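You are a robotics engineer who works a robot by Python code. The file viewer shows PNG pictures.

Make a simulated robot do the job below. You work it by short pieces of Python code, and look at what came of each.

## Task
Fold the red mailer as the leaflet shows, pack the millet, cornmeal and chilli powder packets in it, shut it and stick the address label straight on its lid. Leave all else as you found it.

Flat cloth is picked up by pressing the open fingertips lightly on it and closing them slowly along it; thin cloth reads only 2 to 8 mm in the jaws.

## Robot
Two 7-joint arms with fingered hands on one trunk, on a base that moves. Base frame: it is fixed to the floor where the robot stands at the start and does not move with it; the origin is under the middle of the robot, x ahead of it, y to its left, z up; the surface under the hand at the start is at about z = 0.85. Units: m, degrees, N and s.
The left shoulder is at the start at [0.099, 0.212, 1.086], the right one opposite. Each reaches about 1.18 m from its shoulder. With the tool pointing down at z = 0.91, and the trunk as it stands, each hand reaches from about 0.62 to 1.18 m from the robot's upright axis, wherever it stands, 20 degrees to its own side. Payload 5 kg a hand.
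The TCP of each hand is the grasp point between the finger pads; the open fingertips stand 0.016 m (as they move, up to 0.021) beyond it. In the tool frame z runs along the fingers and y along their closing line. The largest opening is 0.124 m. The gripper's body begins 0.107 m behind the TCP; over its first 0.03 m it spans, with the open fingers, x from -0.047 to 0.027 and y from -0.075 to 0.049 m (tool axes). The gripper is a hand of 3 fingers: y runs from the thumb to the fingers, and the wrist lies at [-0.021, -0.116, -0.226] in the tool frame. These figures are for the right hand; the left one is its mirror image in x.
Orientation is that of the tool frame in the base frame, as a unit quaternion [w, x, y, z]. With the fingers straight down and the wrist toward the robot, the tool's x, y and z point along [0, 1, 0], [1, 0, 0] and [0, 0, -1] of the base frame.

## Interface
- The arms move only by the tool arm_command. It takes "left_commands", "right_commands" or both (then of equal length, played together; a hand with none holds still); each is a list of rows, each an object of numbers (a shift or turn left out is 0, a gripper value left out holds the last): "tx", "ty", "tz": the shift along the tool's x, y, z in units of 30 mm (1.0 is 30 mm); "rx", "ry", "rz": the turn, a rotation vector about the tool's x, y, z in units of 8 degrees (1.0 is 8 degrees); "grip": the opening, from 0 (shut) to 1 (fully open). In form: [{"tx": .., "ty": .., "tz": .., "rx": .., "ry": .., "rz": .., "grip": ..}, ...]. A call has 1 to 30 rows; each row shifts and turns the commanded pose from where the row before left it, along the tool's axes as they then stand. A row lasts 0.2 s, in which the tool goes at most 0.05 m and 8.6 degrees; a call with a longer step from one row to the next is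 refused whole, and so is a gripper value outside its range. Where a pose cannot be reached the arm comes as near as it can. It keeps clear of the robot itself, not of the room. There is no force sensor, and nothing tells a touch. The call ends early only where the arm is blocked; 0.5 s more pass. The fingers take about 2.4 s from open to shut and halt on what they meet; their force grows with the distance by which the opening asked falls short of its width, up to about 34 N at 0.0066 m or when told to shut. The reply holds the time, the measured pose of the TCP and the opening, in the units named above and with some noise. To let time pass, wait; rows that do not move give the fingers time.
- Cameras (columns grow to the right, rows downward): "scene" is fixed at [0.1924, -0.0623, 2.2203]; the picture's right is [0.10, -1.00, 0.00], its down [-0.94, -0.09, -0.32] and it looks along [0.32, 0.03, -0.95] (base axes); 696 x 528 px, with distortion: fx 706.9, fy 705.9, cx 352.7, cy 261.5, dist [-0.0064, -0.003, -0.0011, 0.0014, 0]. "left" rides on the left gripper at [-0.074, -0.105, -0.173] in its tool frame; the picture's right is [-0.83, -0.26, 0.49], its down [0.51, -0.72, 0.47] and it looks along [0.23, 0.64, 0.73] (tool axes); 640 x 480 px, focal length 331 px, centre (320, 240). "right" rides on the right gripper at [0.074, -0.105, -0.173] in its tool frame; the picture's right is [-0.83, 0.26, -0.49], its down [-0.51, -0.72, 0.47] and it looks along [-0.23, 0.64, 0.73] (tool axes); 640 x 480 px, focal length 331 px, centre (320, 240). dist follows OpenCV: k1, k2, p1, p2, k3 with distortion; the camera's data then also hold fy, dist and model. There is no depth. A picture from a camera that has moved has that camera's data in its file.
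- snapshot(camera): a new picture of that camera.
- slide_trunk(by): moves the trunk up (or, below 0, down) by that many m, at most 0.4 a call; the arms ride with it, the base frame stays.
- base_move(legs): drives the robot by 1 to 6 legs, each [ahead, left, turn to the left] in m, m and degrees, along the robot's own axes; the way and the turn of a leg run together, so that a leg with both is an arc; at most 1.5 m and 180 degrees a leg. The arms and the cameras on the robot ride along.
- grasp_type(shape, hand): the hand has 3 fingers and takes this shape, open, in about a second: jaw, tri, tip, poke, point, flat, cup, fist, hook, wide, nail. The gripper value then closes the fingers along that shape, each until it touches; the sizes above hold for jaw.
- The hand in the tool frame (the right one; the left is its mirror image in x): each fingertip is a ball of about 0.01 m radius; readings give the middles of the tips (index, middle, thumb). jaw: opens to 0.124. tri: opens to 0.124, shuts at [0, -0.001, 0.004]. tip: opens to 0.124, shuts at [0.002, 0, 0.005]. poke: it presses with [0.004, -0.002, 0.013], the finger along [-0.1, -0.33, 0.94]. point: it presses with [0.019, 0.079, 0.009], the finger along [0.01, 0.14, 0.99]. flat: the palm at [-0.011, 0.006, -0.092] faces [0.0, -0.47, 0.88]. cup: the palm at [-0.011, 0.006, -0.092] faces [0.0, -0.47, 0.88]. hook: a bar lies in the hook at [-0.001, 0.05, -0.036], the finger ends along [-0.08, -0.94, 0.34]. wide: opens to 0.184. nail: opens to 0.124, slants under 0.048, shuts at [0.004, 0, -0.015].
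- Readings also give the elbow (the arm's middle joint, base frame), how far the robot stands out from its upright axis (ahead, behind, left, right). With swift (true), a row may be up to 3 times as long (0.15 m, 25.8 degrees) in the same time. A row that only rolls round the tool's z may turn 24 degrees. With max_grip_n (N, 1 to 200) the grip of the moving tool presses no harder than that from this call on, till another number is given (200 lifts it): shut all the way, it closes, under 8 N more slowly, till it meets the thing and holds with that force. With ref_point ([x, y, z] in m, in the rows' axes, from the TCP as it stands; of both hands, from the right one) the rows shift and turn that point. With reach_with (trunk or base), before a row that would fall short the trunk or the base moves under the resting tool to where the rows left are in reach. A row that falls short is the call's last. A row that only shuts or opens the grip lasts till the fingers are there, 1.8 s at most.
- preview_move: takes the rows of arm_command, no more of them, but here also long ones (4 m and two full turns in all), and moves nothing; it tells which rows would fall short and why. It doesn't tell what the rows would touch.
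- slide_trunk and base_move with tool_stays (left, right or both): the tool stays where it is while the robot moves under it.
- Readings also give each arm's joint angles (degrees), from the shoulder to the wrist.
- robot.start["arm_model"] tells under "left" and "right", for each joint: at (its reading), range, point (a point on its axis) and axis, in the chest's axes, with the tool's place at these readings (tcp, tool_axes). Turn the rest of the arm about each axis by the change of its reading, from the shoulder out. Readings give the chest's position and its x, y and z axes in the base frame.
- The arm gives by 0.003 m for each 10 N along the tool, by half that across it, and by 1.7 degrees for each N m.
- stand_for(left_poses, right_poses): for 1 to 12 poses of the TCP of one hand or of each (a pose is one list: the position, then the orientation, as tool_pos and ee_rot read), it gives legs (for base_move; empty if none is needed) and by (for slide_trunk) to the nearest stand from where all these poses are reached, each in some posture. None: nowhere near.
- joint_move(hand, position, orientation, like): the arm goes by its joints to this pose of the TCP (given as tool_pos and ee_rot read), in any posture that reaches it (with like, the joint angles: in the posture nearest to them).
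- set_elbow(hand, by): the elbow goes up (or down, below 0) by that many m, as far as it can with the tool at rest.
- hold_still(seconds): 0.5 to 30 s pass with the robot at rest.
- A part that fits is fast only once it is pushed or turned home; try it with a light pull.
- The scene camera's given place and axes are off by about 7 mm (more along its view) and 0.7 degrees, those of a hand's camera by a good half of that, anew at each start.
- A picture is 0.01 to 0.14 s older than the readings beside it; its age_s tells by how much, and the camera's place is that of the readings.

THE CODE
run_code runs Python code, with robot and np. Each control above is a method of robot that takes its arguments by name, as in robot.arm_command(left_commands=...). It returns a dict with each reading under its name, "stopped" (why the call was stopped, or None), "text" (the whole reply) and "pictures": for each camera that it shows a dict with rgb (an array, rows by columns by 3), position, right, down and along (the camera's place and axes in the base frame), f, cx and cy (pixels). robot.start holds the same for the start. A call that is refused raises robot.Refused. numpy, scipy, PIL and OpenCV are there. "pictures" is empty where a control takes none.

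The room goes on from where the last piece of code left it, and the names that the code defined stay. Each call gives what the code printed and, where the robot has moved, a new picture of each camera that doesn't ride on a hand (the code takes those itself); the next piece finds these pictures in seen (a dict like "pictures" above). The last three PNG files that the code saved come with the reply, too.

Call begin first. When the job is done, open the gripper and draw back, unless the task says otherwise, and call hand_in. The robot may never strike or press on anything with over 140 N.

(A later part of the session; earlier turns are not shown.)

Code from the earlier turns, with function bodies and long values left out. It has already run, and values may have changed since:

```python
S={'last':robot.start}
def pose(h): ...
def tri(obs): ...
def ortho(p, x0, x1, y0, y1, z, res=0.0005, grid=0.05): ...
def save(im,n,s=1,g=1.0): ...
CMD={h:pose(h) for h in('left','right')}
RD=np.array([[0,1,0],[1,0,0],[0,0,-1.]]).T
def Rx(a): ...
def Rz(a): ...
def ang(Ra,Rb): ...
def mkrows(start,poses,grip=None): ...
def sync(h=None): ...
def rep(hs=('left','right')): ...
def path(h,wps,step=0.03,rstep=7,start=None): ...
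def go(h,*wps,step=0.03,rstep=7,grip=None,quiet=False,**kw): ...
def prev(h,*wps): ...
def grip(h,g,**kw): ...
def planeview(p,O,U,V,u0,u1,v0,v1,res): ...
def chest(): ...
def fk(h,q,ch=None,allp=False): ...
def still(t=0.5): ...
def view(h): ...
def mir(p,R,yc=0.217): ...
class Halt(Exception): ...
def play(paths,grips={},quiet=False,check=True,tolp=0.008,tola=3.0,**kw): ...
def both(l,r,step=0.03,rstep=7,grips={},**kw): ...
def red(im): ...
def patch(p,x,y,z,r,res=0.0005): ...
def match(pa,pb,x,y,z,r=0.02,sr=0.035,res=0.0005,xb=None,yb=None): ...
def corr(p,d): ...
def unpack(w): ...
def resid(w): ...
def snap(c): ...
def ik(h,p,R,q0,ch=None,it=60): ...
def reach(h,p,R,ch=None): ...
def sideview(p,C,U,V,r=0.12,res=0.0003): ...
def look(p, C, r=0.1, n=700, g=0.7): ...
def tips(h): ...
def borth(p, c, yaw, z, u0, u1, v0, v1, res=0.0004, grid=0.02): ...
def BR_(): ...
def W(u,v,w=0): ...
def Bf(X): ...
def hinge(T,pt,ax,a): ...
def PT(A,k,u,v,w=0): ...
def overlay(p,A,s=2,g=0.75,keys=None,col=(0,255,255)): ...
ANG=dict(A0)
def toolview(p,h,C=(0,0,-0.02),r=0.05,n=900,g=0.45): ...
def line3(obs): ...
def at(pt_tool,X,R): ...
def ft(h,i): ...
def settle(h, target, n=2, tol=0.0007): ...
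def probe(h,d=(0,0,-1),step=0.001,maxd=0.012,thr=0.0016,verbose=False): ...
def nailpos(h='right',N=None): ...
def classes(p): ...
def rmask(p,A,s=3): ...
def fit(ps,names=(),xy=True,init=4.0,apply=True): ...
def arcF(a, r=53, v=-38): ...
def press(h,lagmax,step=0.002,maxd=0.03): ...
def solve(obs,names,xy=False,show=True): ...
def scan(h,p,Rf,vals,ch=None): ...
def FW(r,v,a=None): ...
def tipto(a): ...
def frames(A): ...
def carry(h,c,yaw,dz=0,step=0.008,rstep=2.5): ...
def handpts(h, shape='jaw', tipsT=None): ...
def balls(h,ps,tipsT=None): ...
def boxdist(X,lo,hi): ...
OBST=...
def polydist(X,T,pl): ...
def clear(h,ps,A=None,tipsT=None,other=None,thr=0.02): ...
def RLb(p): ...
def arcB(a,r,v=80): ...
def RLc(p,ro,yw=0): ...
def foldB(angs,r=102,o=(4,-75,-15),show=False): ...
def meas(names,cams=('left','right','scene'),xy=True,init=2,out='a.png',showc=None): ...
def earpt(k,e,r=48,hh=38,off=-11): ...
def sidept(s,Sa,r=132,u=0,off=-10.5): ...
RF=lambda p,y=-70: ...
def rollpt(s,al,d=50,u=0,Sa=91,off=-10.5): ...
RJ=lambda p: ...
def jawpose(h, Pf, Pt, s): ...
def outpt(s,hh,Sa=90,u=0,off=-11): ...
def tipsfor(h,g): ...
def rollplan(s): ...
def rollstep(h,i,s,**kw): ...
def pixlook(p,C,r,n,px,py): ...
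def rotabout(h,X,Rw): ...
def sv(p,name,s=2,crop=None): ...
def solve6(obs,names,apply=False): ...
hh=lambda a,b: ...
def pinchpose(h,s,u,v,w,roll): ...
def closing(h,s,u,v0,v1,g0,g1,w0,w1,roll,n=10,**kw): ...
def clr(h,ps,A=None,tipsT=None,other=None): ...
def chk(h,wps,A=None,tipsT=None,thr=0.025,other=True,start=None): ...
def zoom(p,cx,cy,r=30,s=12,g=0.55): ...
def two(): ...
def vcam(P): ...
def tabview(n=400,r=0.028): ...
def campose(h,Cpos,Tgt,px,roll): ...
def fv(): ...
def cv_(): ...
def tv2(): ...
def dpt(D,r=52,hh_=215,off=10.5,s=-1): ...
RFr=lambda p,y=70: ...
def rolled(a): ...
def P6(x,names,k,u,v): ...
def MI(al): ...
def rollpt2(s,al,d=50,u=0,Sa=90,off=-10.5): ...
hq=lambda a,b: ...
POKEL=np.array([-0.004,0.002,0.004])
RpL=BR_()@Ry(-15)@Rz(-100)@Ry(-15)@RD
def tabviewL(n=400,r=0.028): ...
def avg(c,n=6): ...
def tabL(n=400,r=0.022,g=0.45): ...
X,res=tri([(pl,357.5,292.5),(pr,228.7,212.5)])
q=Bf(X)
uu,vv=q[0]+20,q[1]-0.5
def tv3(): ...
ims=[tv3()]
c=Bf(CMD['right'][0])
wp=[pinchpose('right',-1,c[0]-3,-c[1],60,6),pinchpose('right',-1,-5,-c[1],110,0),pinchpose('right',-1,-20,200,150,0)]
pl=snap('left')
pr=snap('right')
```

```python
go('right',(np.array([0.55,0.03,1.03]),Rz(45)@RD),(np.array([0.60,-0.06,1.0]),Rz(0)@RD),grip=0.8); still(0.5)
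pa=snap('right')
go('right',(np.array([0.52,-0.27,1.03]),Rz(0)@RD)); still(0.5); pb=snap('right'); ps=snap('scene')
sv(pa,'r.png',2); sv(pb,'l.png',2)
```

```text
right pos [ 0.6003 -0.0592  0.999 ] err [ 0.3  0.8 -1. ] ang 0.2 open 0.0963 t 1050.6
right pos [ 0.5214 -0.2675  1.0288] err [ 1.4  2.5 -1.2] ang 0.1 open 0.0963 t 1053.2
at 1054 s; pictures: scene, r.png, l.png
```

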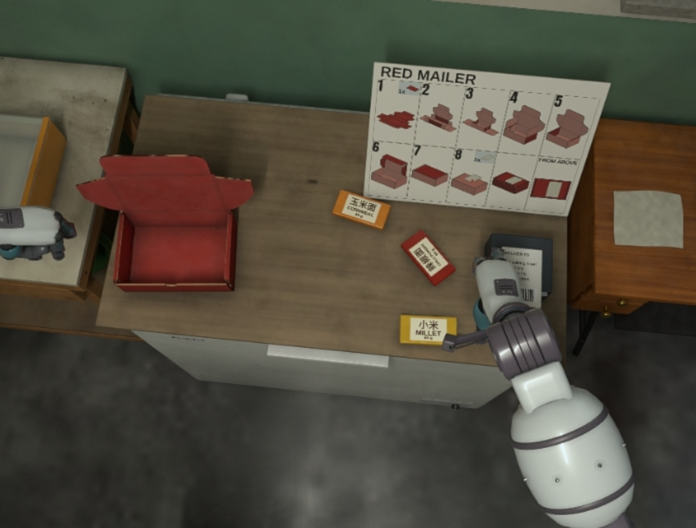

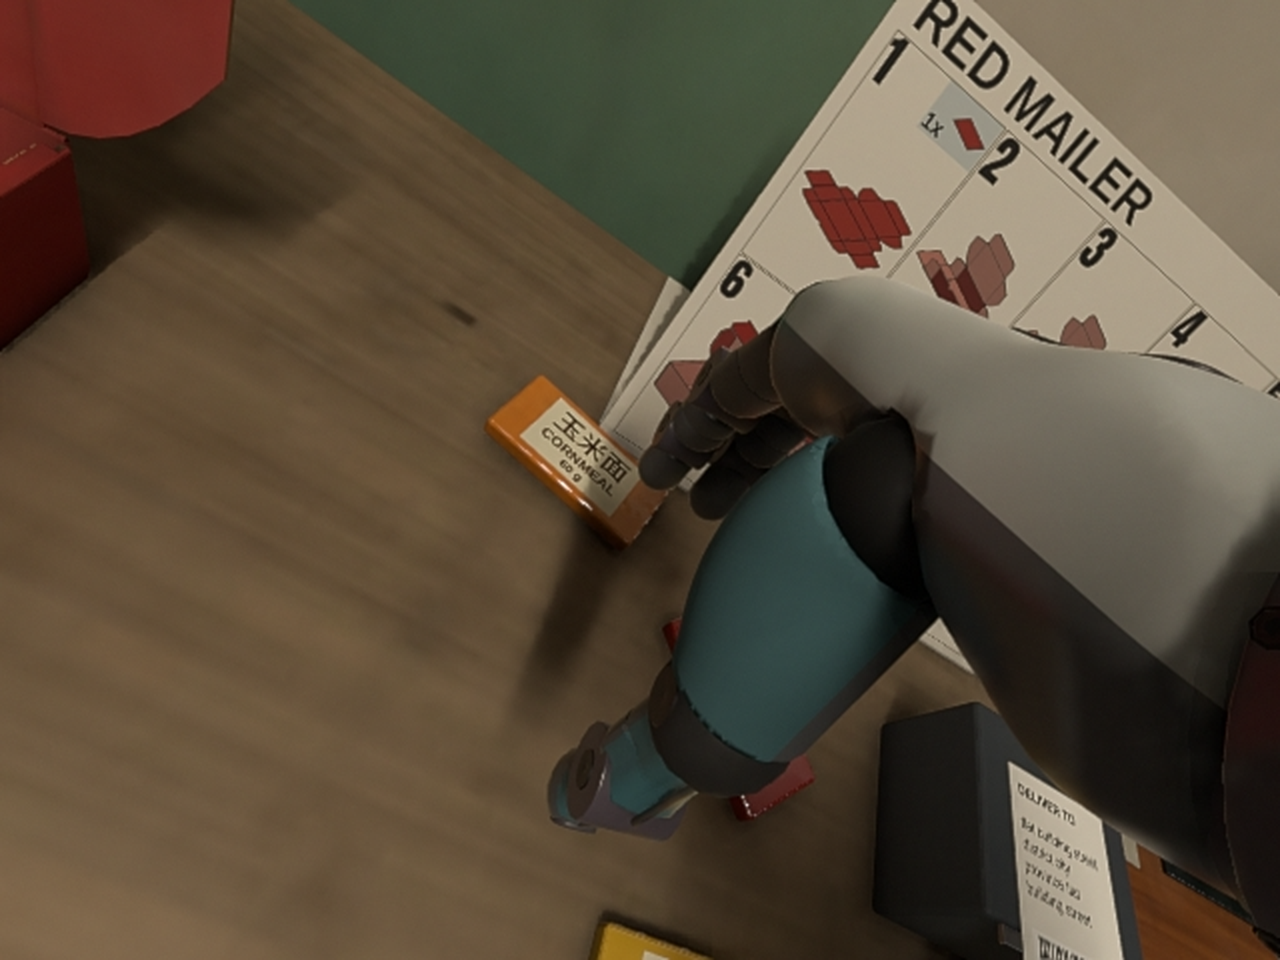

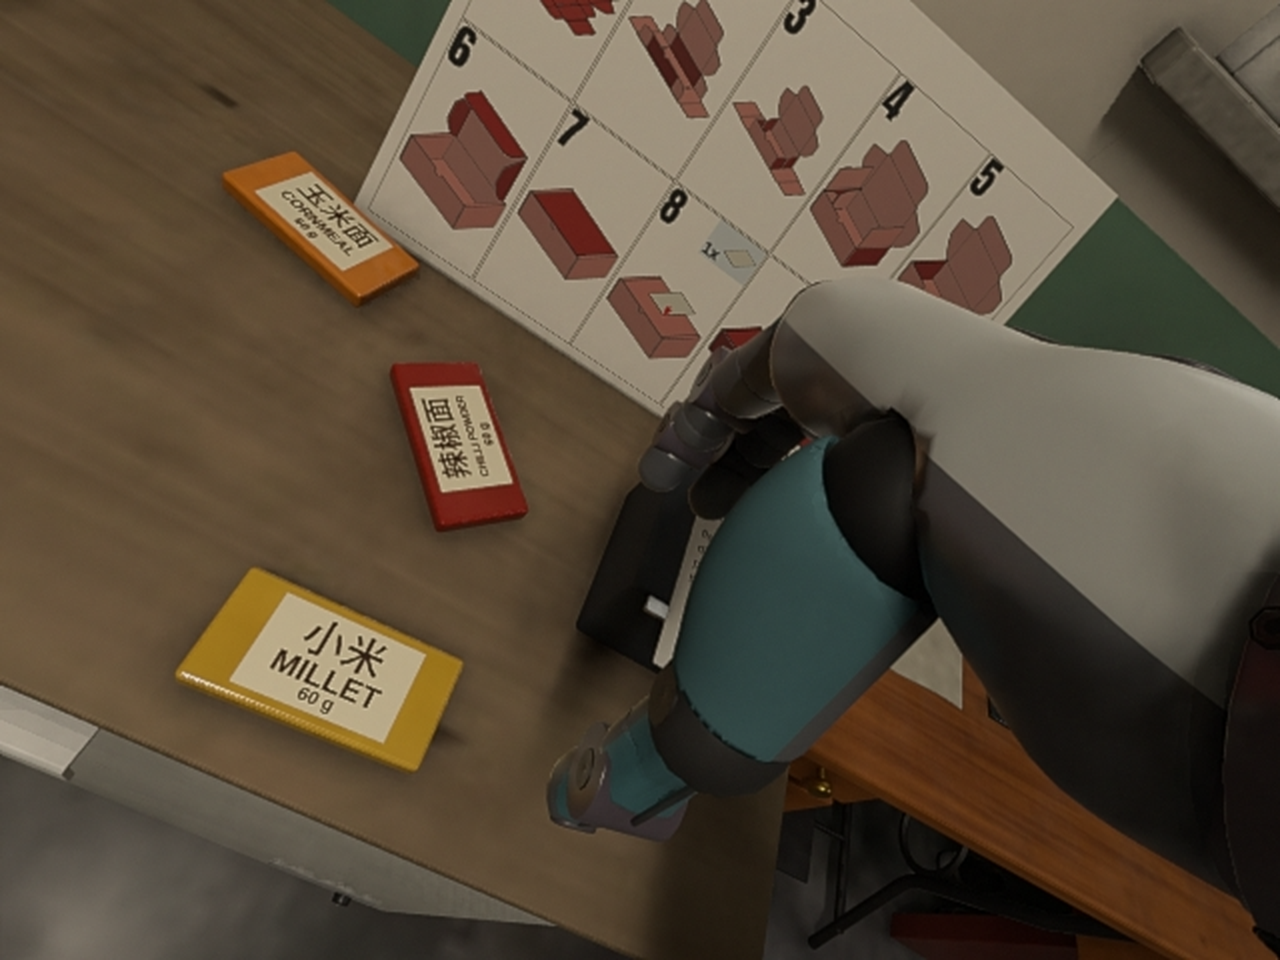

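```python
# label corners (on the packets' top faces)
print(tri([(pa,*hh(521,435)),(pb,*hh(255,190))]), tri([(pa,*hh(561,398)),(pb,*hh(311,171))]), tri([(pa,*hh(609,516)),(pb,*hh(343,270))]))
save(np.hstack([ortho(pb,0.45,0.80,-0.28,0.05,0.876),ortho(ps,0.45,0.80,-0.28,0.05,0.876)]),'a.png',1.2,0.8)
```

```text
(array([ 0.7311, -0.0063,  0.8778]), [[0.0, -0.0], [0.0, 0.0]]) (array([ 0.7726, -0.0167,  0.8776]), [[0.1, -0.1], [-0.1, 0.1]]) (array([ 0.7145, -0.073 ,  0.8762]), [[0.2, -0.1], [-0.1, 0.1]])
at 1054 s; pictures: a.png
```

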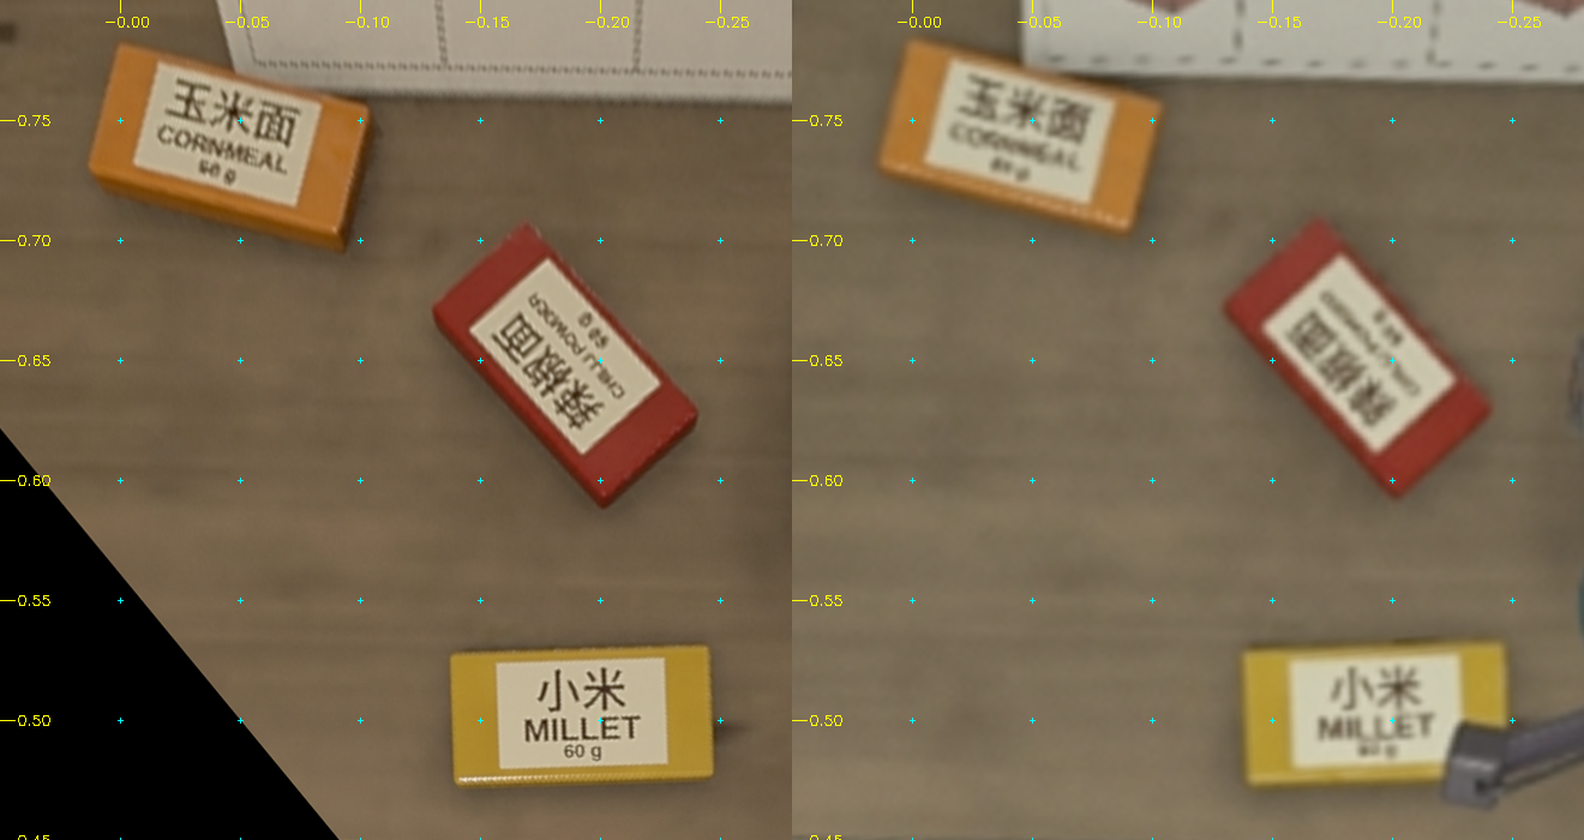

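```python
for k in('corn','chilli','millet'): OBST.pop(k,None)
def pickpose(c,yaw,z): R=Rz(yaw)@RD; return (np.array([c[0],c[1],z])-R@np.array([-0.002,0,0]),R)
P=pickpose((0.503,-0.192),2,0.93); 
if chk('right',[P],thr=0.05)>0.01: go('right',P,grip=0.62)
settle('right',pickpose((0.503,-0.192),2,0.895))
go('right',pickpose((0.503,-0.192),2,0.878),step=0.004); print(tips('right').round(4))
a=snap('right')
grip('right',0.3,max_grip_n=10); still(0.5); print(S['last']['right_opening'])
go('right',pickpose((0.503,-0.192),2,0.90),step=0.005); go('right',pickpose((0.503,-0.192),2,0.99),step=0.015)
b=snap('right'); save(np.hstack([a['rgb'],b['rgb']]),'a.png',1.2,0.8)
```

```text
right path n=11: printer:41(middle2@5) hand:546(cam/palm@10)
right pos [ 0.5017 -0.19    0.9294] err [-1.2  0.  -0.6] ang 0.5 open 0.0755 t 1055.2
right pos [ 0.5042 -0.1905  0.8773] err [ 1.3 -0.5 -0.7] ang 0.5 open 0.0754 t 1059.2
[[ 0.5511 -0.1796  0.8729]
 [ 0.5531 -0.2054  0.8712]
 [ 0.4548 -0.1919  0.8745]]
right opening 0.0514 [[0.009, 0.035, 0.005], [-0.0167, 0.0362, 0.0048], [-0.0002, -0.0358, 0.0038]]
0.0507
right pos [ 0.5044 -0.1906  0.901 ] err [ 1.5 -0.6  1. ] ang 0.5 open 0.0507 t 1062.6
right pos [ 0.5028 -0.1911  0.9899] err [-0.1 -1.1 -0.1] ang 0.5 open 0.0507 t 1064.2
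at 1064 s; pictures: scene, a.png
```

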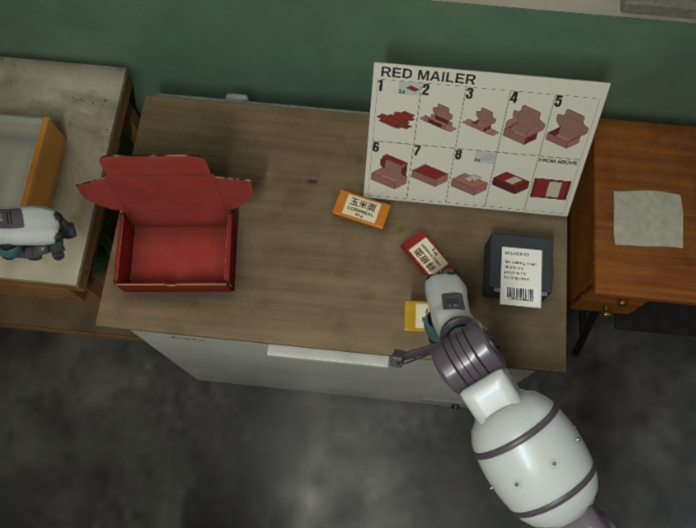

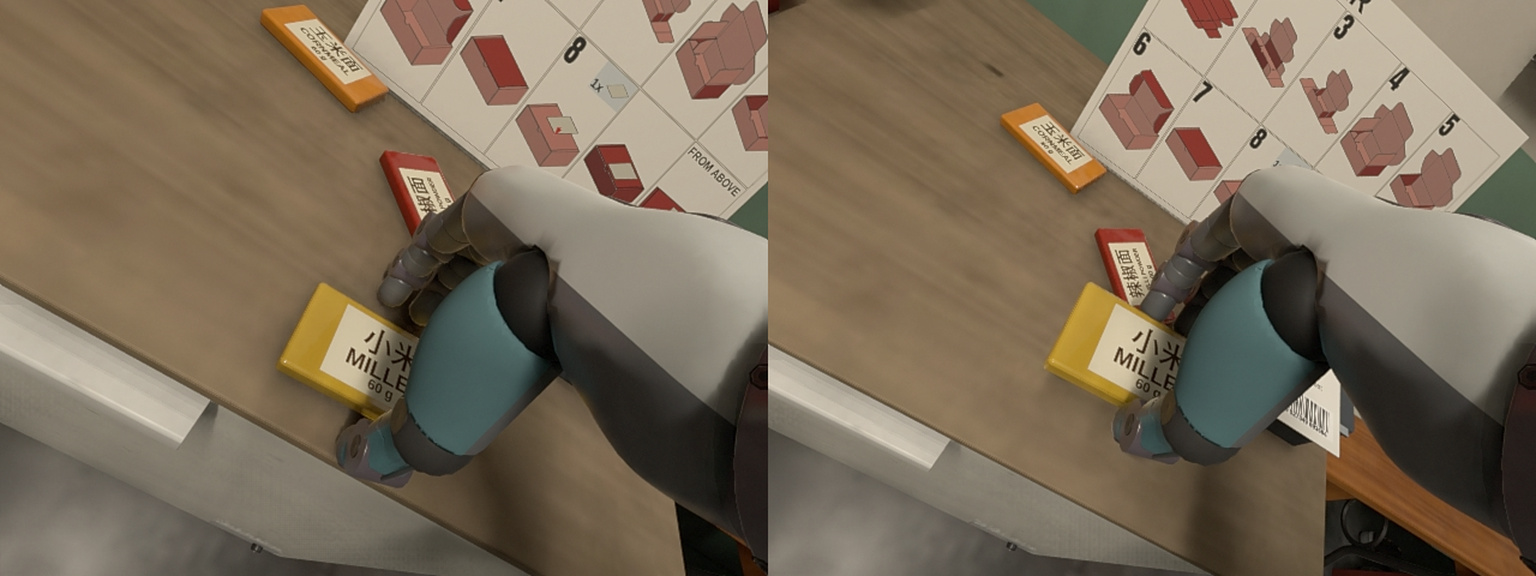

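```python
def placepose(u,v,w,yaw=90,roll=0): R=BR_()@Rx(roll)@Rz(yaw)@RD; return (W(u,v,w)-R@np.array([-0.002,0,0]),R)
for v in (40,30,22,0,-22,-30,-40):
    for roll in ((0,10) if v>0 else (0,-10)):
        print(v,roll,clear('right',placepose(3,v,17+abs(roll)*0.6,90,roll),None,tipsfor('right',0.52),thr=0.015))
print('len',clear('right',placepose(3,0,30),None,tipsfor('right',1.0),thr=0.02))
for n,a,b,r in handpts('right',tipsT=tipsfor('right',0.52))[:6]: print(n,a.round(3),b.round(3),r)
```

```text
40 0 Ml:-10(middle1) BEl:-10(middle1) Il:-10(middle1) Sl:-9(middle1) base:1(thumb2) board:1(thumb2) FEl:2(index1)
40 10 Il:-7(middle2) Ml:-7(middle2) base:-1(thumb2) Sl:0(middle1) board:0(thumb2) BEl:3(middle2) FEl:13(index2)
30 0 Il:-9(middle1) Ml:-3(middle1) Sl:-3(middle1) BEl:-2(middle1) base:1(thumb2) board:1(thumb2) FEl:12(index1)
30 10 base:-1(thumb2) board:0(thumb2) Ml:2(middle1) Il:2(middle1) Sl:8(middle1) BEl:12(middle2)
22 0 Il:-1(middle1) base:1(thumb2) board:1(thumb2) Ml:3(middle1) Sl:5(middle1) BEl:6(middle1)
22 10 base:-1(thumb2) board:0(thumb2) Il:9(middle1) Ml:9(middle1)
0 0 base:1(thumb2) board:1(thumb2)
0 -10 base:1(index2) board:2(index2) Il:14(middle1)
-22 0 base:1(thumb2) board:1(thumb2) Mr:4(thumb1) Ir:4(thumb1) Sr:11(thumb1)
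-22 -10 base:1(index2) board:2(index2)
-30 0 Mr:-2(thumb1) Ir:-2(thumb1) base:1(thumb2) board:1(thumb2) Sr:4(thumb1) FEr:14(thumb1)
-30 -10 base:1(index2) board:2(index2) Mr:15(thumb2) Ir:15(thumb2)
-40 0 Mr:-8(thumb1) Ir:-8(thumb1) Sr:-4(thumb1) base:1(thumb2) board:1(thumb2) FEr:6(thumb2) BEr:11(thumb2)
-40 -10 base:1(index2) board:2(index2) Ir:5(thumb2) Mr:5(thumb2) Sr:11(thumb2) FEr:14(thumb2)
len Ml:13(middle1) Il:13(middle1) base:14(thumb2) board:14(thumb2) Ir:17(thumb2) Sl:19(middle1)
index1 [ 0.008  0.038 -0.1  ] [ 0.008  0.056 -0.042] 0.011
index2 [ 0.008  0.056 -0.042] [0.008 0.042 0.005] 0.01
middle1 [-0.015  0.04  -0.098] [-0.016  0.07  -0.045] 0.011
middle2 [-0.016  0.07  -0.045] [-0.016  0.042  0.005] 0.01
thumb1 [ 0.005 -0.04  -0.125] [ 0.003 -0.059 -0.066] 0.019
thumb2 [ 0.003 -0.059 -0.066] [ 0.    -0.042  0.004] 0.0125
at 1064 s; pictures: none, as the robot has not moved
```

```python
def pack(wrel,gopen,yaw=90):
    wp=[(np.array([0.56,0.02,1.02]),Rz(55)@RD),placepose(-35,-130,150,yaw),placepose(-15,0,140,yaw),placepose(2,0,110,yaw)]
    if chk('right',wp,thr=0.03)<0.008: raise Halt('clear')
    go('right',*wp,step=0.025,rstep=6)
    settle('right',placepose(2,0,100,yaw))
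    a=snap('right'); b=snap('left')
    save(np.hstack([overlay(b,ANG,1.2,keys=['F','B','Ml','Mr']),overlay(a,ANG,1.2,keys=['F','B','Ml','Mr'])]),'a.png')
pack(16,0.55)
```

```text
right path n=47: hand:66(middle1/middle1@43)
right pos [0.613  0.3082 0.9759] err [ 2.4 -1.   1.9] ang 0.4 open 0.0507 t 1069.7
at 1072 s; pictures: scene, a.png
```

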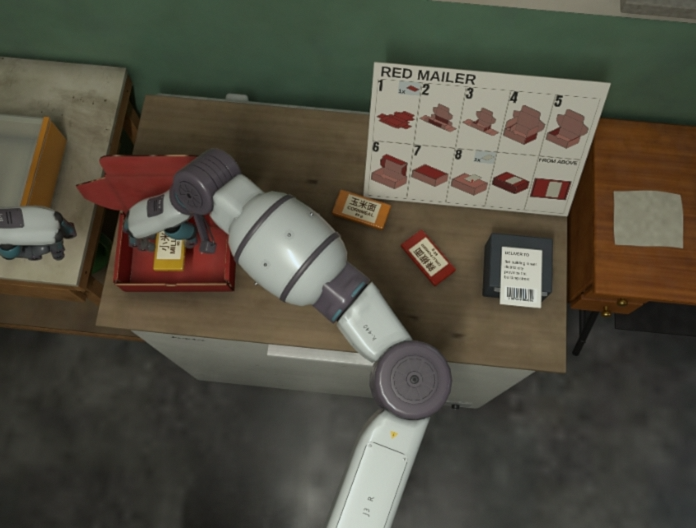

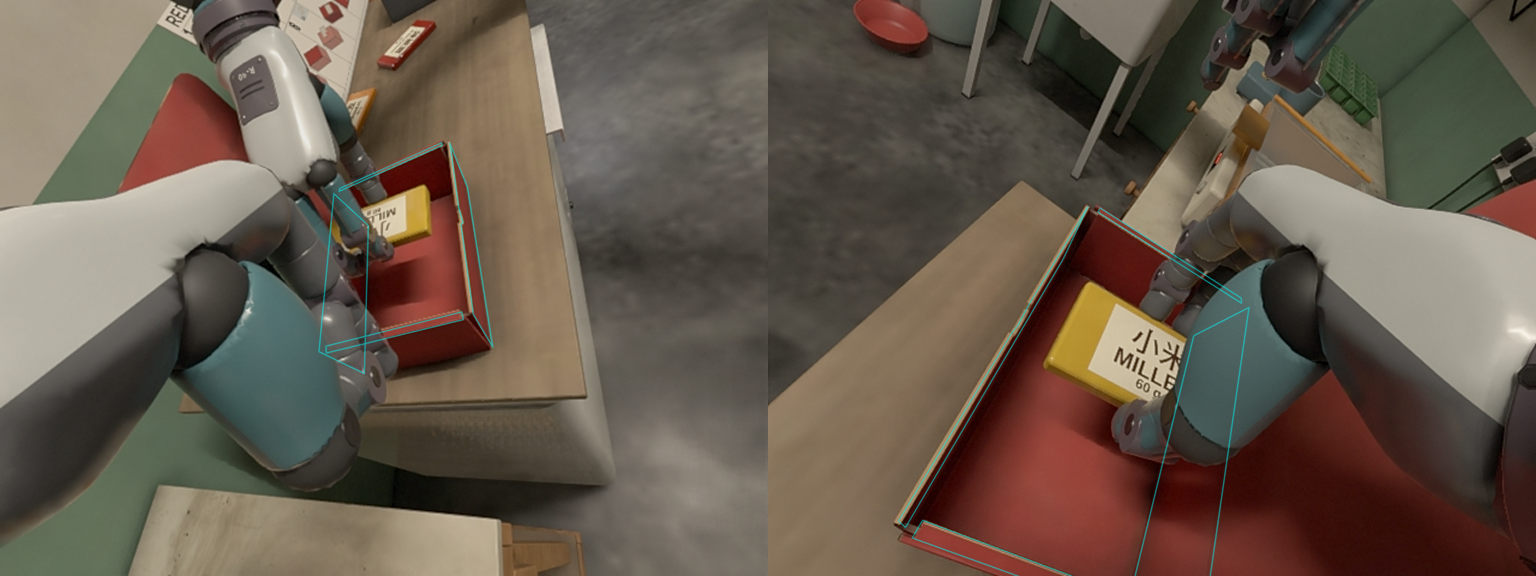

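```python
go('right',placepose(4,0,30),step=0.012); go('right',placepose(4,0,16.3),step=0.004); still(0.5)
grip('right',0.58); a=snap('right')
wp=[placepose(2,0,110),placepose(-15,0,140),placepose(-35,-130,150),(np.array([0.66,-0.02,1.0]),Rz(76.2)@RD),pickpose((0.7446,-0.0446),76.2,0.92)]
chk('right',wp,thr=0.04,tipsT=tipsfor('right',0.8))
go('right',wp[0],step=0.015); go('right',*wp[1:],step=0.025,grip=1.0)
settle('right',pickpose((0.7446,-0.0446),76.2,0.90)); print(tips('right').round(4))
b=snap('right'); save(np.hstack([a['rgb'],b['rgb']]),'a.png',1.2,0.8)
print(clear('right',pickpose((0.7446,-0.0446),76.2,0.878),thr=0.05))
```

```text
right pos [0.6114 0.3097 0.8947] err [-1.1  0.3  0.7] ang 0.4 open 0.0507 t 1073.5
right pos [0.6126 0.3088 0.8819] err [ 0.1 -0.6  1.6] ang 0.3 open 0.0507 t 1074.6
right opening 0.0706 [[0.0087, 0.0456, 0.0059], [-0.0149, 0.0454, 0.0052], [0.0003, -0.0465, 0.0037]]
right path n=50: base:12(thumb2@0) board:12(thumb2@0) Ml:15(middle1@0) Il:15(middle1@0) Sl:21(middle1@0) BEl:24(middle1@0) Mr:25(thumb1@0) Ir:25(thumb1@0) T:26(wrist@0) Sr:32(thumb1@0) L:35(wrist@0) FEl:35(middle1@0) FEr:36(thumb2@0) Dr:37(wrist@0) hand:54(middle1/middle1@10)
right pos [0.6104 0.3084 0.9748] err [-0.2 -0.8  0.8] ang 0.4 open 0.0707 t 1078.4
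right pos [ 0.7408 -0.0465  0.9231] err [-1.9 -2.4  3.1] ang 0.6 open 0.1173 t 1083.3
[[ 0.7513  0.0256  0.8964]
 [ 0.7745  0.0224  0.8949]
 [ 0.7255 -0.115   0.8989]]
board:-1(middle2) leaflet:41(thumb2)
at 1087 s; pictures: scene, a.png
```

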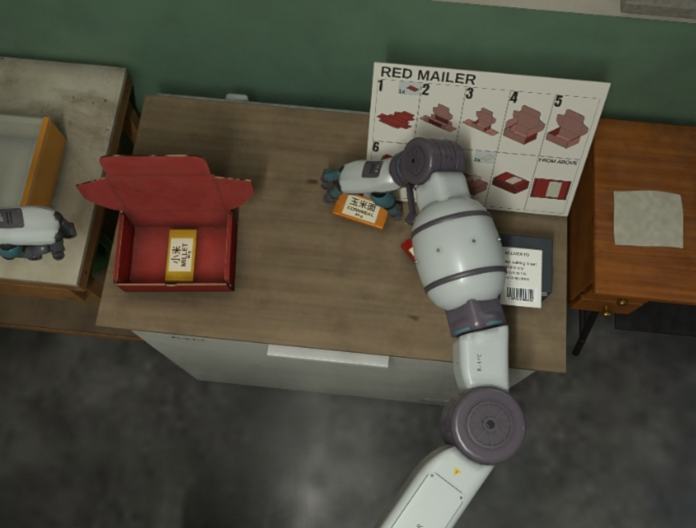

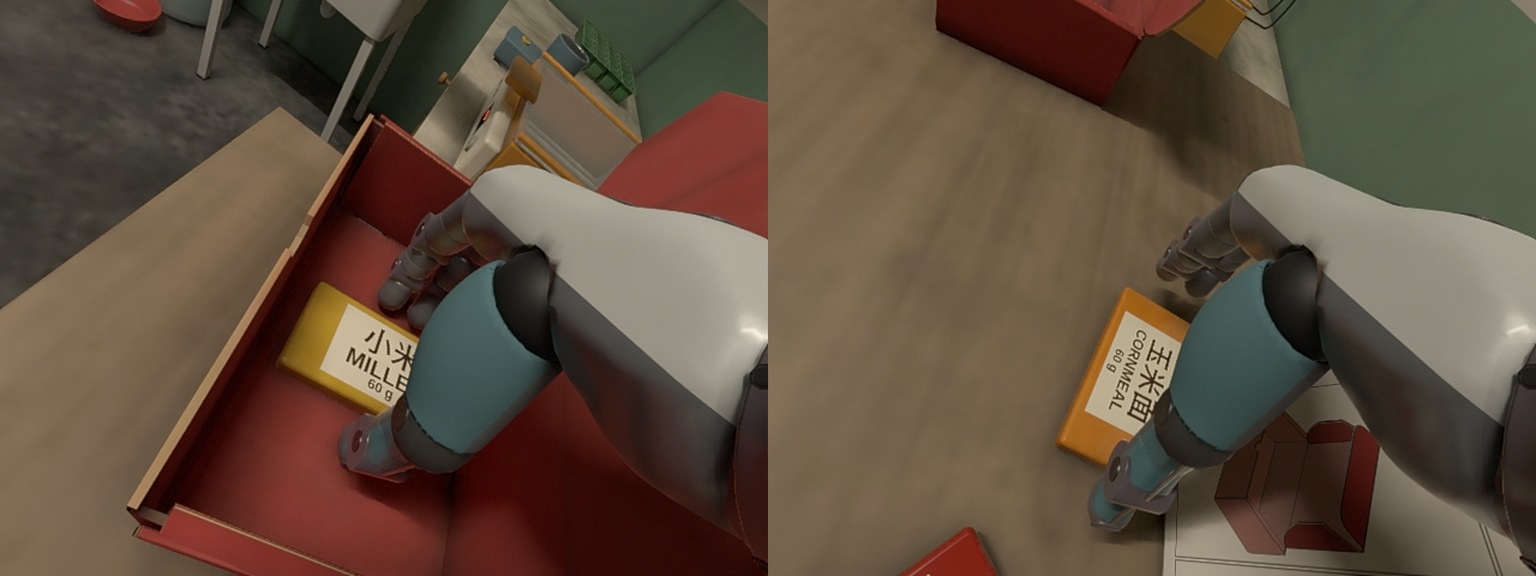

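```python
go('right',pickpose((0.7436,-0.0446),76.2,0.877),step=0.004); print(tips('right').round(4))
grip('right',0.7,max_grip_n=10); still(0.5); print(S['last']['right_opening'])
go('right',pickpose((0.741,-0.0446),76.2,0.882),pickpose((0.73,-0.044),76.2,0.91),step=0.004); go('right',pickpose((0.68,-0.03),76.2,1.0),step=0.02)
b=snap('right'); print(S['last']['right_opening'])
wp=[placepose(-35,-130,150),placepose(-15,0,140),placepose(3,0,105)]
if chk('right',wp,thr=0.03)>0.008: go('right',*wp,step=0.025)
a=snap('right'); save(np.hstack([b['rgb'],a['rgb']]),'a.png',1.2,0.8)
print(clear('right',placepose(3,0,29),thr=0.025), clear('right',placepose(3,-2,29),None,tipsfor('right',0.97),thr=0.025))
```

```text
right pos [ 0.7437 -0.0411  0.8785] err [2.  3.  1.5] ang 0.4 open 0.1173 t 1090.2
[[ 0.7519  0.0288  0.8748]
 [ 0.7751  0.0256  0.8733]
 [ 0.7261 -0.1118  0.8769]]
right opening 0.1056 [[0.0095, 0.0643, 0.005], [-0.0151, 0.0634, 0.0044], [0.0009, -0.0618, 0.0043]]
0.1059
right pos [ 0.7281 -0.0413  0.9095] err [ 0.   2.2 -0.5] ang 0.3 open 0.1059 t 1095.2
right pos [ 0.6782 -0.0267  0.9997] err [ 0.1  2.8 -0.3] ang 0.2 open 0.1059 t 1096.8
0.1059
right path n=34: hand:52(middle1/middle1@29)
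right pos [0.6136 0.3147 0.9691] err [2.1 5.4 0.1] ang 0.2 open 0.1068 t 1101.0
base:12(thumb2) board:13(thumb2) Il:13(middle1) Ml:13(middle1) Sl:20(middle1) BEl:23(middle1) Ir:24(thumb2) base:13(thumb2) board:13(thumb2) Ml:15(middle1) Il:15(middle1) Ir:16(thumb2) Sl:21(middle1) Mr:22(thumb2) Sr:24(thumb2) BEl:24(middle2)
at 1101 s; pictures: scene, a.png
```

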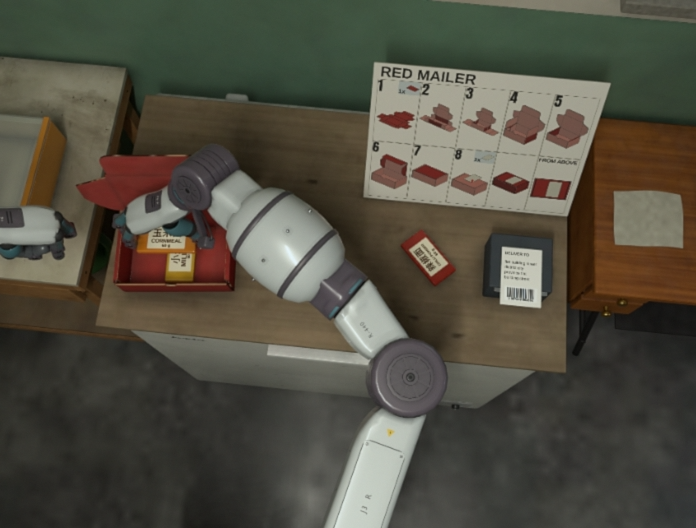

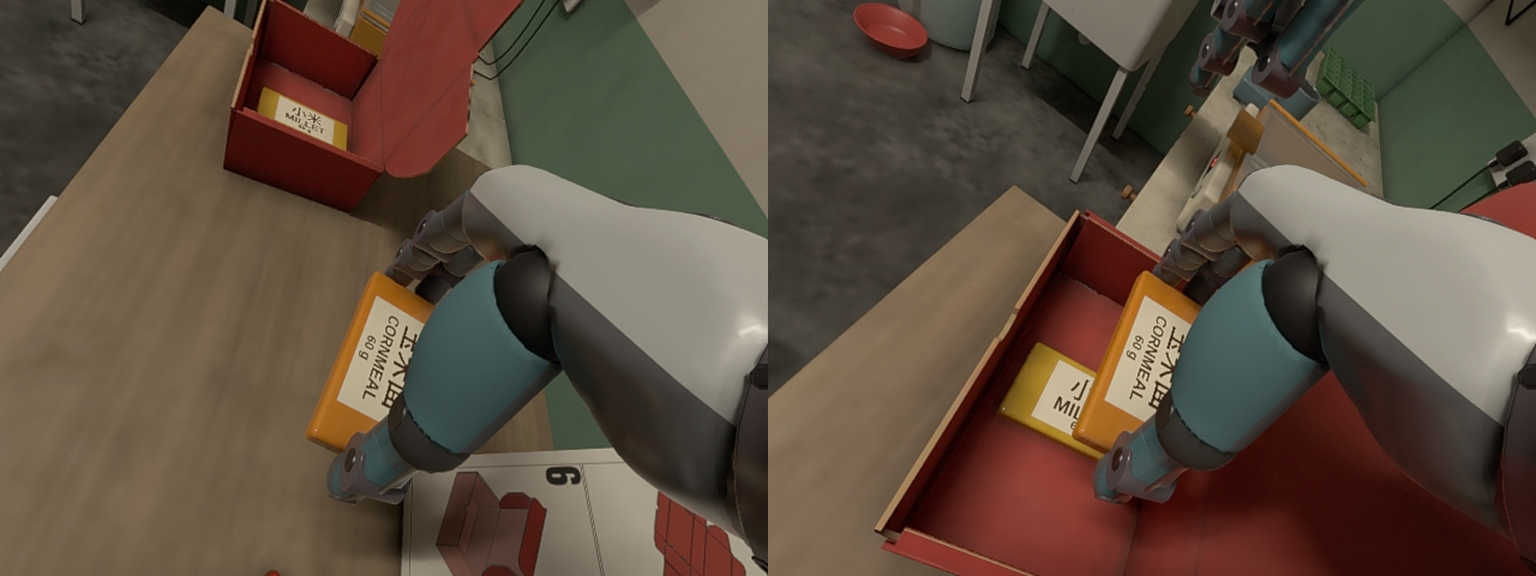

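```python
settle('right',placepose(4,-1,95))
go('right',placepose(4,-1,42),step=0.01); go('right',placepose(4,-1,30),step=0.003); still(0.5)
grip('right',0.98); a=snap('right')
wp=[placepose(2,-1,110),placepose(-15,0,140),placepose(-35,-130,150),(np.array([0.60,-0.08,1.02]),Rz(20)@RD),pickpose((0.6496,-0.1856),-47.7,0.98),pickpose((0.6496,-0.1856),-47.7,0.92)]
chk('right',wp,thr=0.04)
print(reach('right',*wp[-1]))
go('right',wp[0],step=0.012); go('right',*wp[1:4],step=0.025,grip=0.62)
go('right',*wp[4:],step=0.025)
settle('right',pickpose((0.6496,-0.1856),-47.7,0.898)); print(tips('right').round(4))
b=snap('right'); save(np.hstack([a['rgb'],b['rgb']]),'a.png',1.2,0.8)
print(clear('right',pickpose((0.6496,-0.1856),-47.7,0.878),thr=0.05))
```

```text
right pos [0.6097 0.3065 0.9055] err [-2.9 -1.9 -0.5] ang 0.1 open 0.1052 t 1105.0
right pos [0.6102 0.3085 0.894 ] err [-2.4  0.1  0. ] ang 0.1 open 0.1052 t 1106.4
right opening 0.1164 [[0.0091, 0.0701, 0.0043], [-0.0153, 0.0701, 0.005], [-0.0006, -0.0707, 0.002]]
right path n=62: Ml:16(middle2@0) Il:16(middle2@0) Ir:17(thumb2@0) Mr:18(thumb2@3) printer:21(middle2@61) Sl:23(middle2@0) Sr:24(thumb2@0) BEl:25(middle2@0) FEr:26(thumb2@0) base:26(middle2@0) board:27(middle2@0) T:28(wrist@0) FEl:30(index2@0) BEr:30(thumb2@0) hand:51(middle1/middle1@9)
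(array([136.,  56., -97.,  97.,  59., -90.,  88.]), np.float64(0.0001), np.float64(25.4))
right pos [0.6073 0.3088 0.9749] err [-3.3  0.6  0.9] ang 0.3 open 0.1164 t 1114.0
right pos [ 0.5973 -0.0812  1.0215] err [-2.7 -1.2  1.5] ang 0.2 open 0.078 t 1118.3
right pos [ 0.6499 -0.1848  0.9211] err [-1.2 -0.5  1.1] ang 0.6 open 0.078 t 1121.3
[[ 0.6906 -0.2132  0.8946]
 [ 0.6723 -0.2305  0.8941]
 [ 0.6175 -0.148   0.8959]]
board:-1(thumb2) printer:21(middle1)
at 1124 s; pictures: scene, a.png
```

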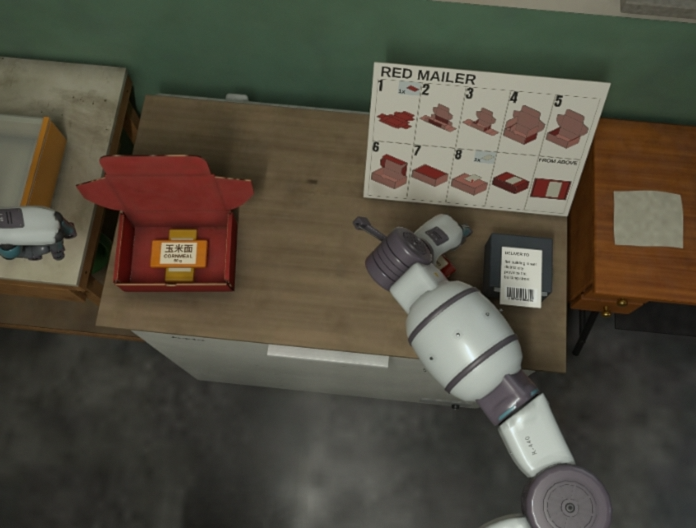

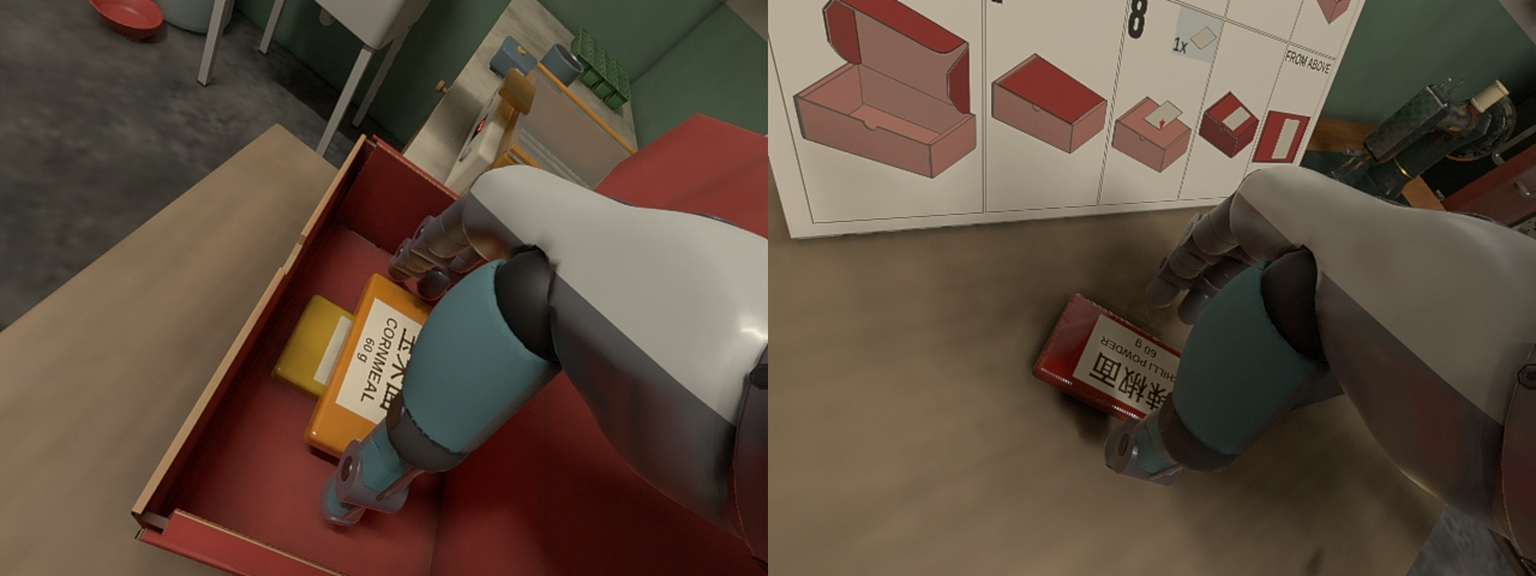

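```python
go('right',pickpose((0.6496,-0.1856),-47.7,0.8785),step=0.004); still(0.5); zg=pose('right')[0][2]; print(zg)
grip('right',0.3,max_grip_n=10); still(0.5); print(S['last']['right_opening'])
go('right',pickpose((0.6496,-0.1856),-47.7,0.90),step=0.005); go('right',pickpose((0.64,-0.17),-47.7,1.0),step=0.02)
b=snap('right')
wp=[(np.array([0.60,-0.08,1.02]),Rz(20)@RD),placepose(-35,-130,150),placepose(-15,0,140),placepose(4,0,110)]
if chk('right',wp,thr=0.03)>0.008: go('right',*wp,step=0.025)
settle('right',placepose(5,-1,100)); print(S['last']['right_opening'])
a=snap('right'); save(np.hstack([b['rgb'],a['rgb']]),'a.png',1.2,0.8)
```

```text
right pos [ 0.6512 -0.1839  0.8793] err [0.1 0.4 0.8] ang 0.3 open 0.078 t 1125.1
0.8793
right opening 0.051 [[0.0092, 0.034, 0.0047], [-0.0146, 0.0342, 0.0055], [0.0012, -0.0375, 0.0032]]
0.0504
right pos [ 0.6522 -0.1843  0.901 ] err [ 1.1 -0.   1. ] ang 0.3 open 0.0504 t 1128.8
right pos [ 0.6413 -0.1686  0.9989] err [-0.2  0.1 -1.1] ang 0.3 open 0.0504 t 1130.5
right path n=50: hand:67(middle1/middle1@46)
right pos [0.6126 0.3076 0.976 ] err [ 0.1 -1.8  2. ] ang 0.3 open 0.0498 t 1137.0
0.0495
at 1139 s; pictures: scene, a.png
```

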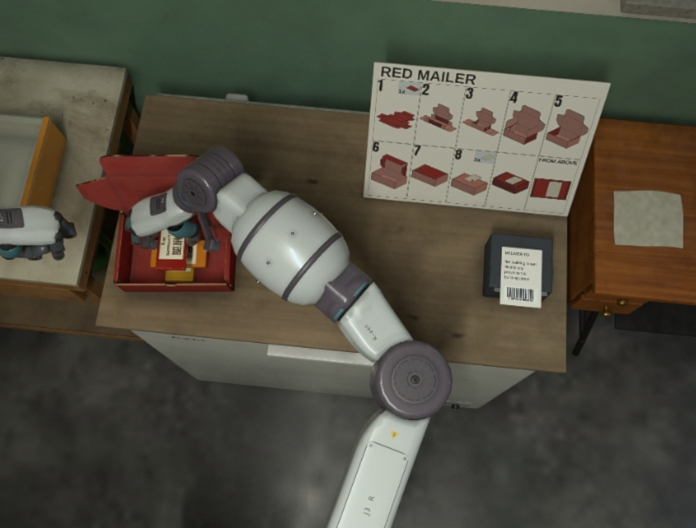

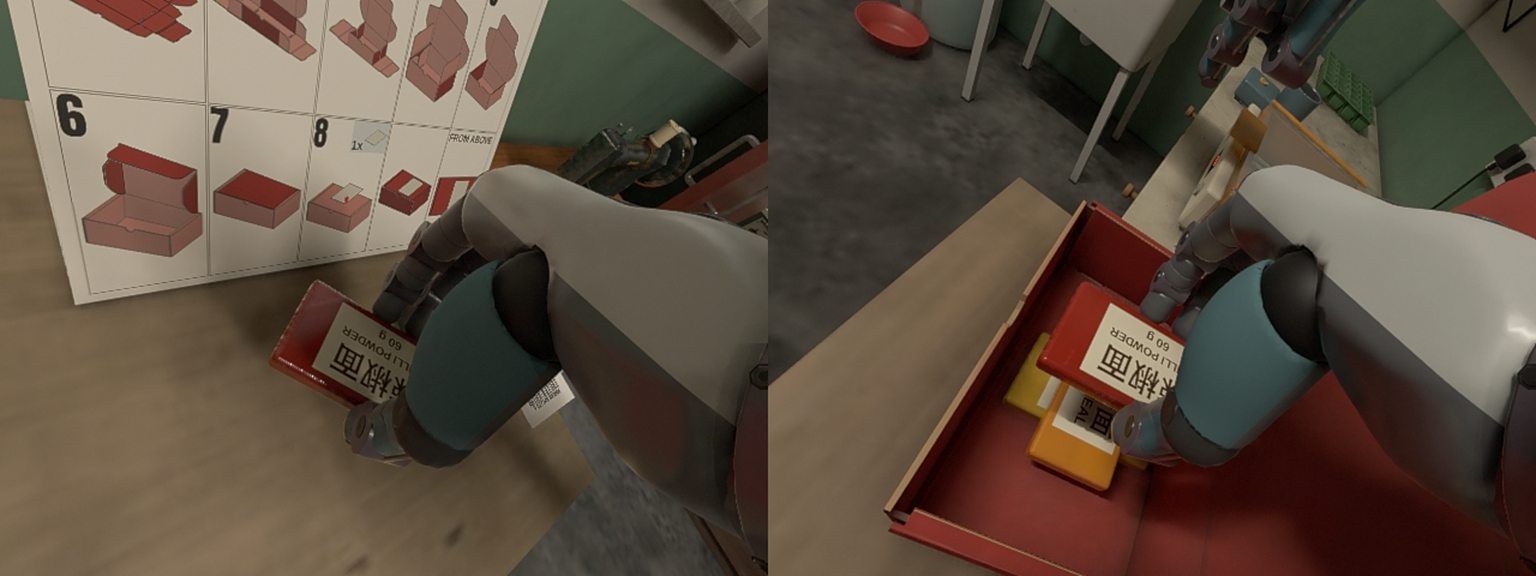

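```python
go('right',placepose(8,-1,56),step=0.01); go('right',placepose(8,-1,44.5),step=0.003); still(0.5)
grip('right',0.58)
wp=[placepose(4,-1,110),placepose(-15,0,140),placepose(-35,-180,150)]
go('right',wp[0],step=0.012); go('right',*wp[1:],step=0.025); still(0.5)
pl=snap('left'); pr=snap('right'); ps=snap('scene'); fit([pl,pr],[],xy=True,init=2)
save(np.hstack([overlay(pl,ANG,1.2),overlay(pr,ANG,1.2)]),'a.png')
O_=np.array([0.777,-0.046,0.865]); Vv=np.array([0.148,0,0.261])/0.3
save(b['rgb'][60:260,40:420],'l.png',4)
```

```text
right pos [0.6188 0.3092 0.9206] err [2.2 0.5 0.6] ang 0.7 open 0.0495 t 1140.6
right pos [0.6181 0.3089 0.9099] err [1.5 0.2 1.4] ang 0.8 open 0.0495 t 1141.8
right opening 0.0698 [[0.0089, 0.0447, 0.0053], [-0.0168, 0.0453, 0.0051], [-0.001, -0.0469, 0.0033]]
right pos [0.6144 0.3093 0.9739] err [ 1.8  0.9 -0.1] ang 0.8 open 0.0698 t 1145.5
right pos [0.5923 0.1278 1.0108] err [ 3.   1.1 -3.2] ang 0.8 open 0.0699 t 1147.9
box [0.6096 0.3082] yaw 5.05 {}
at 1148 s; pictures: scene, a.png, l.png
```

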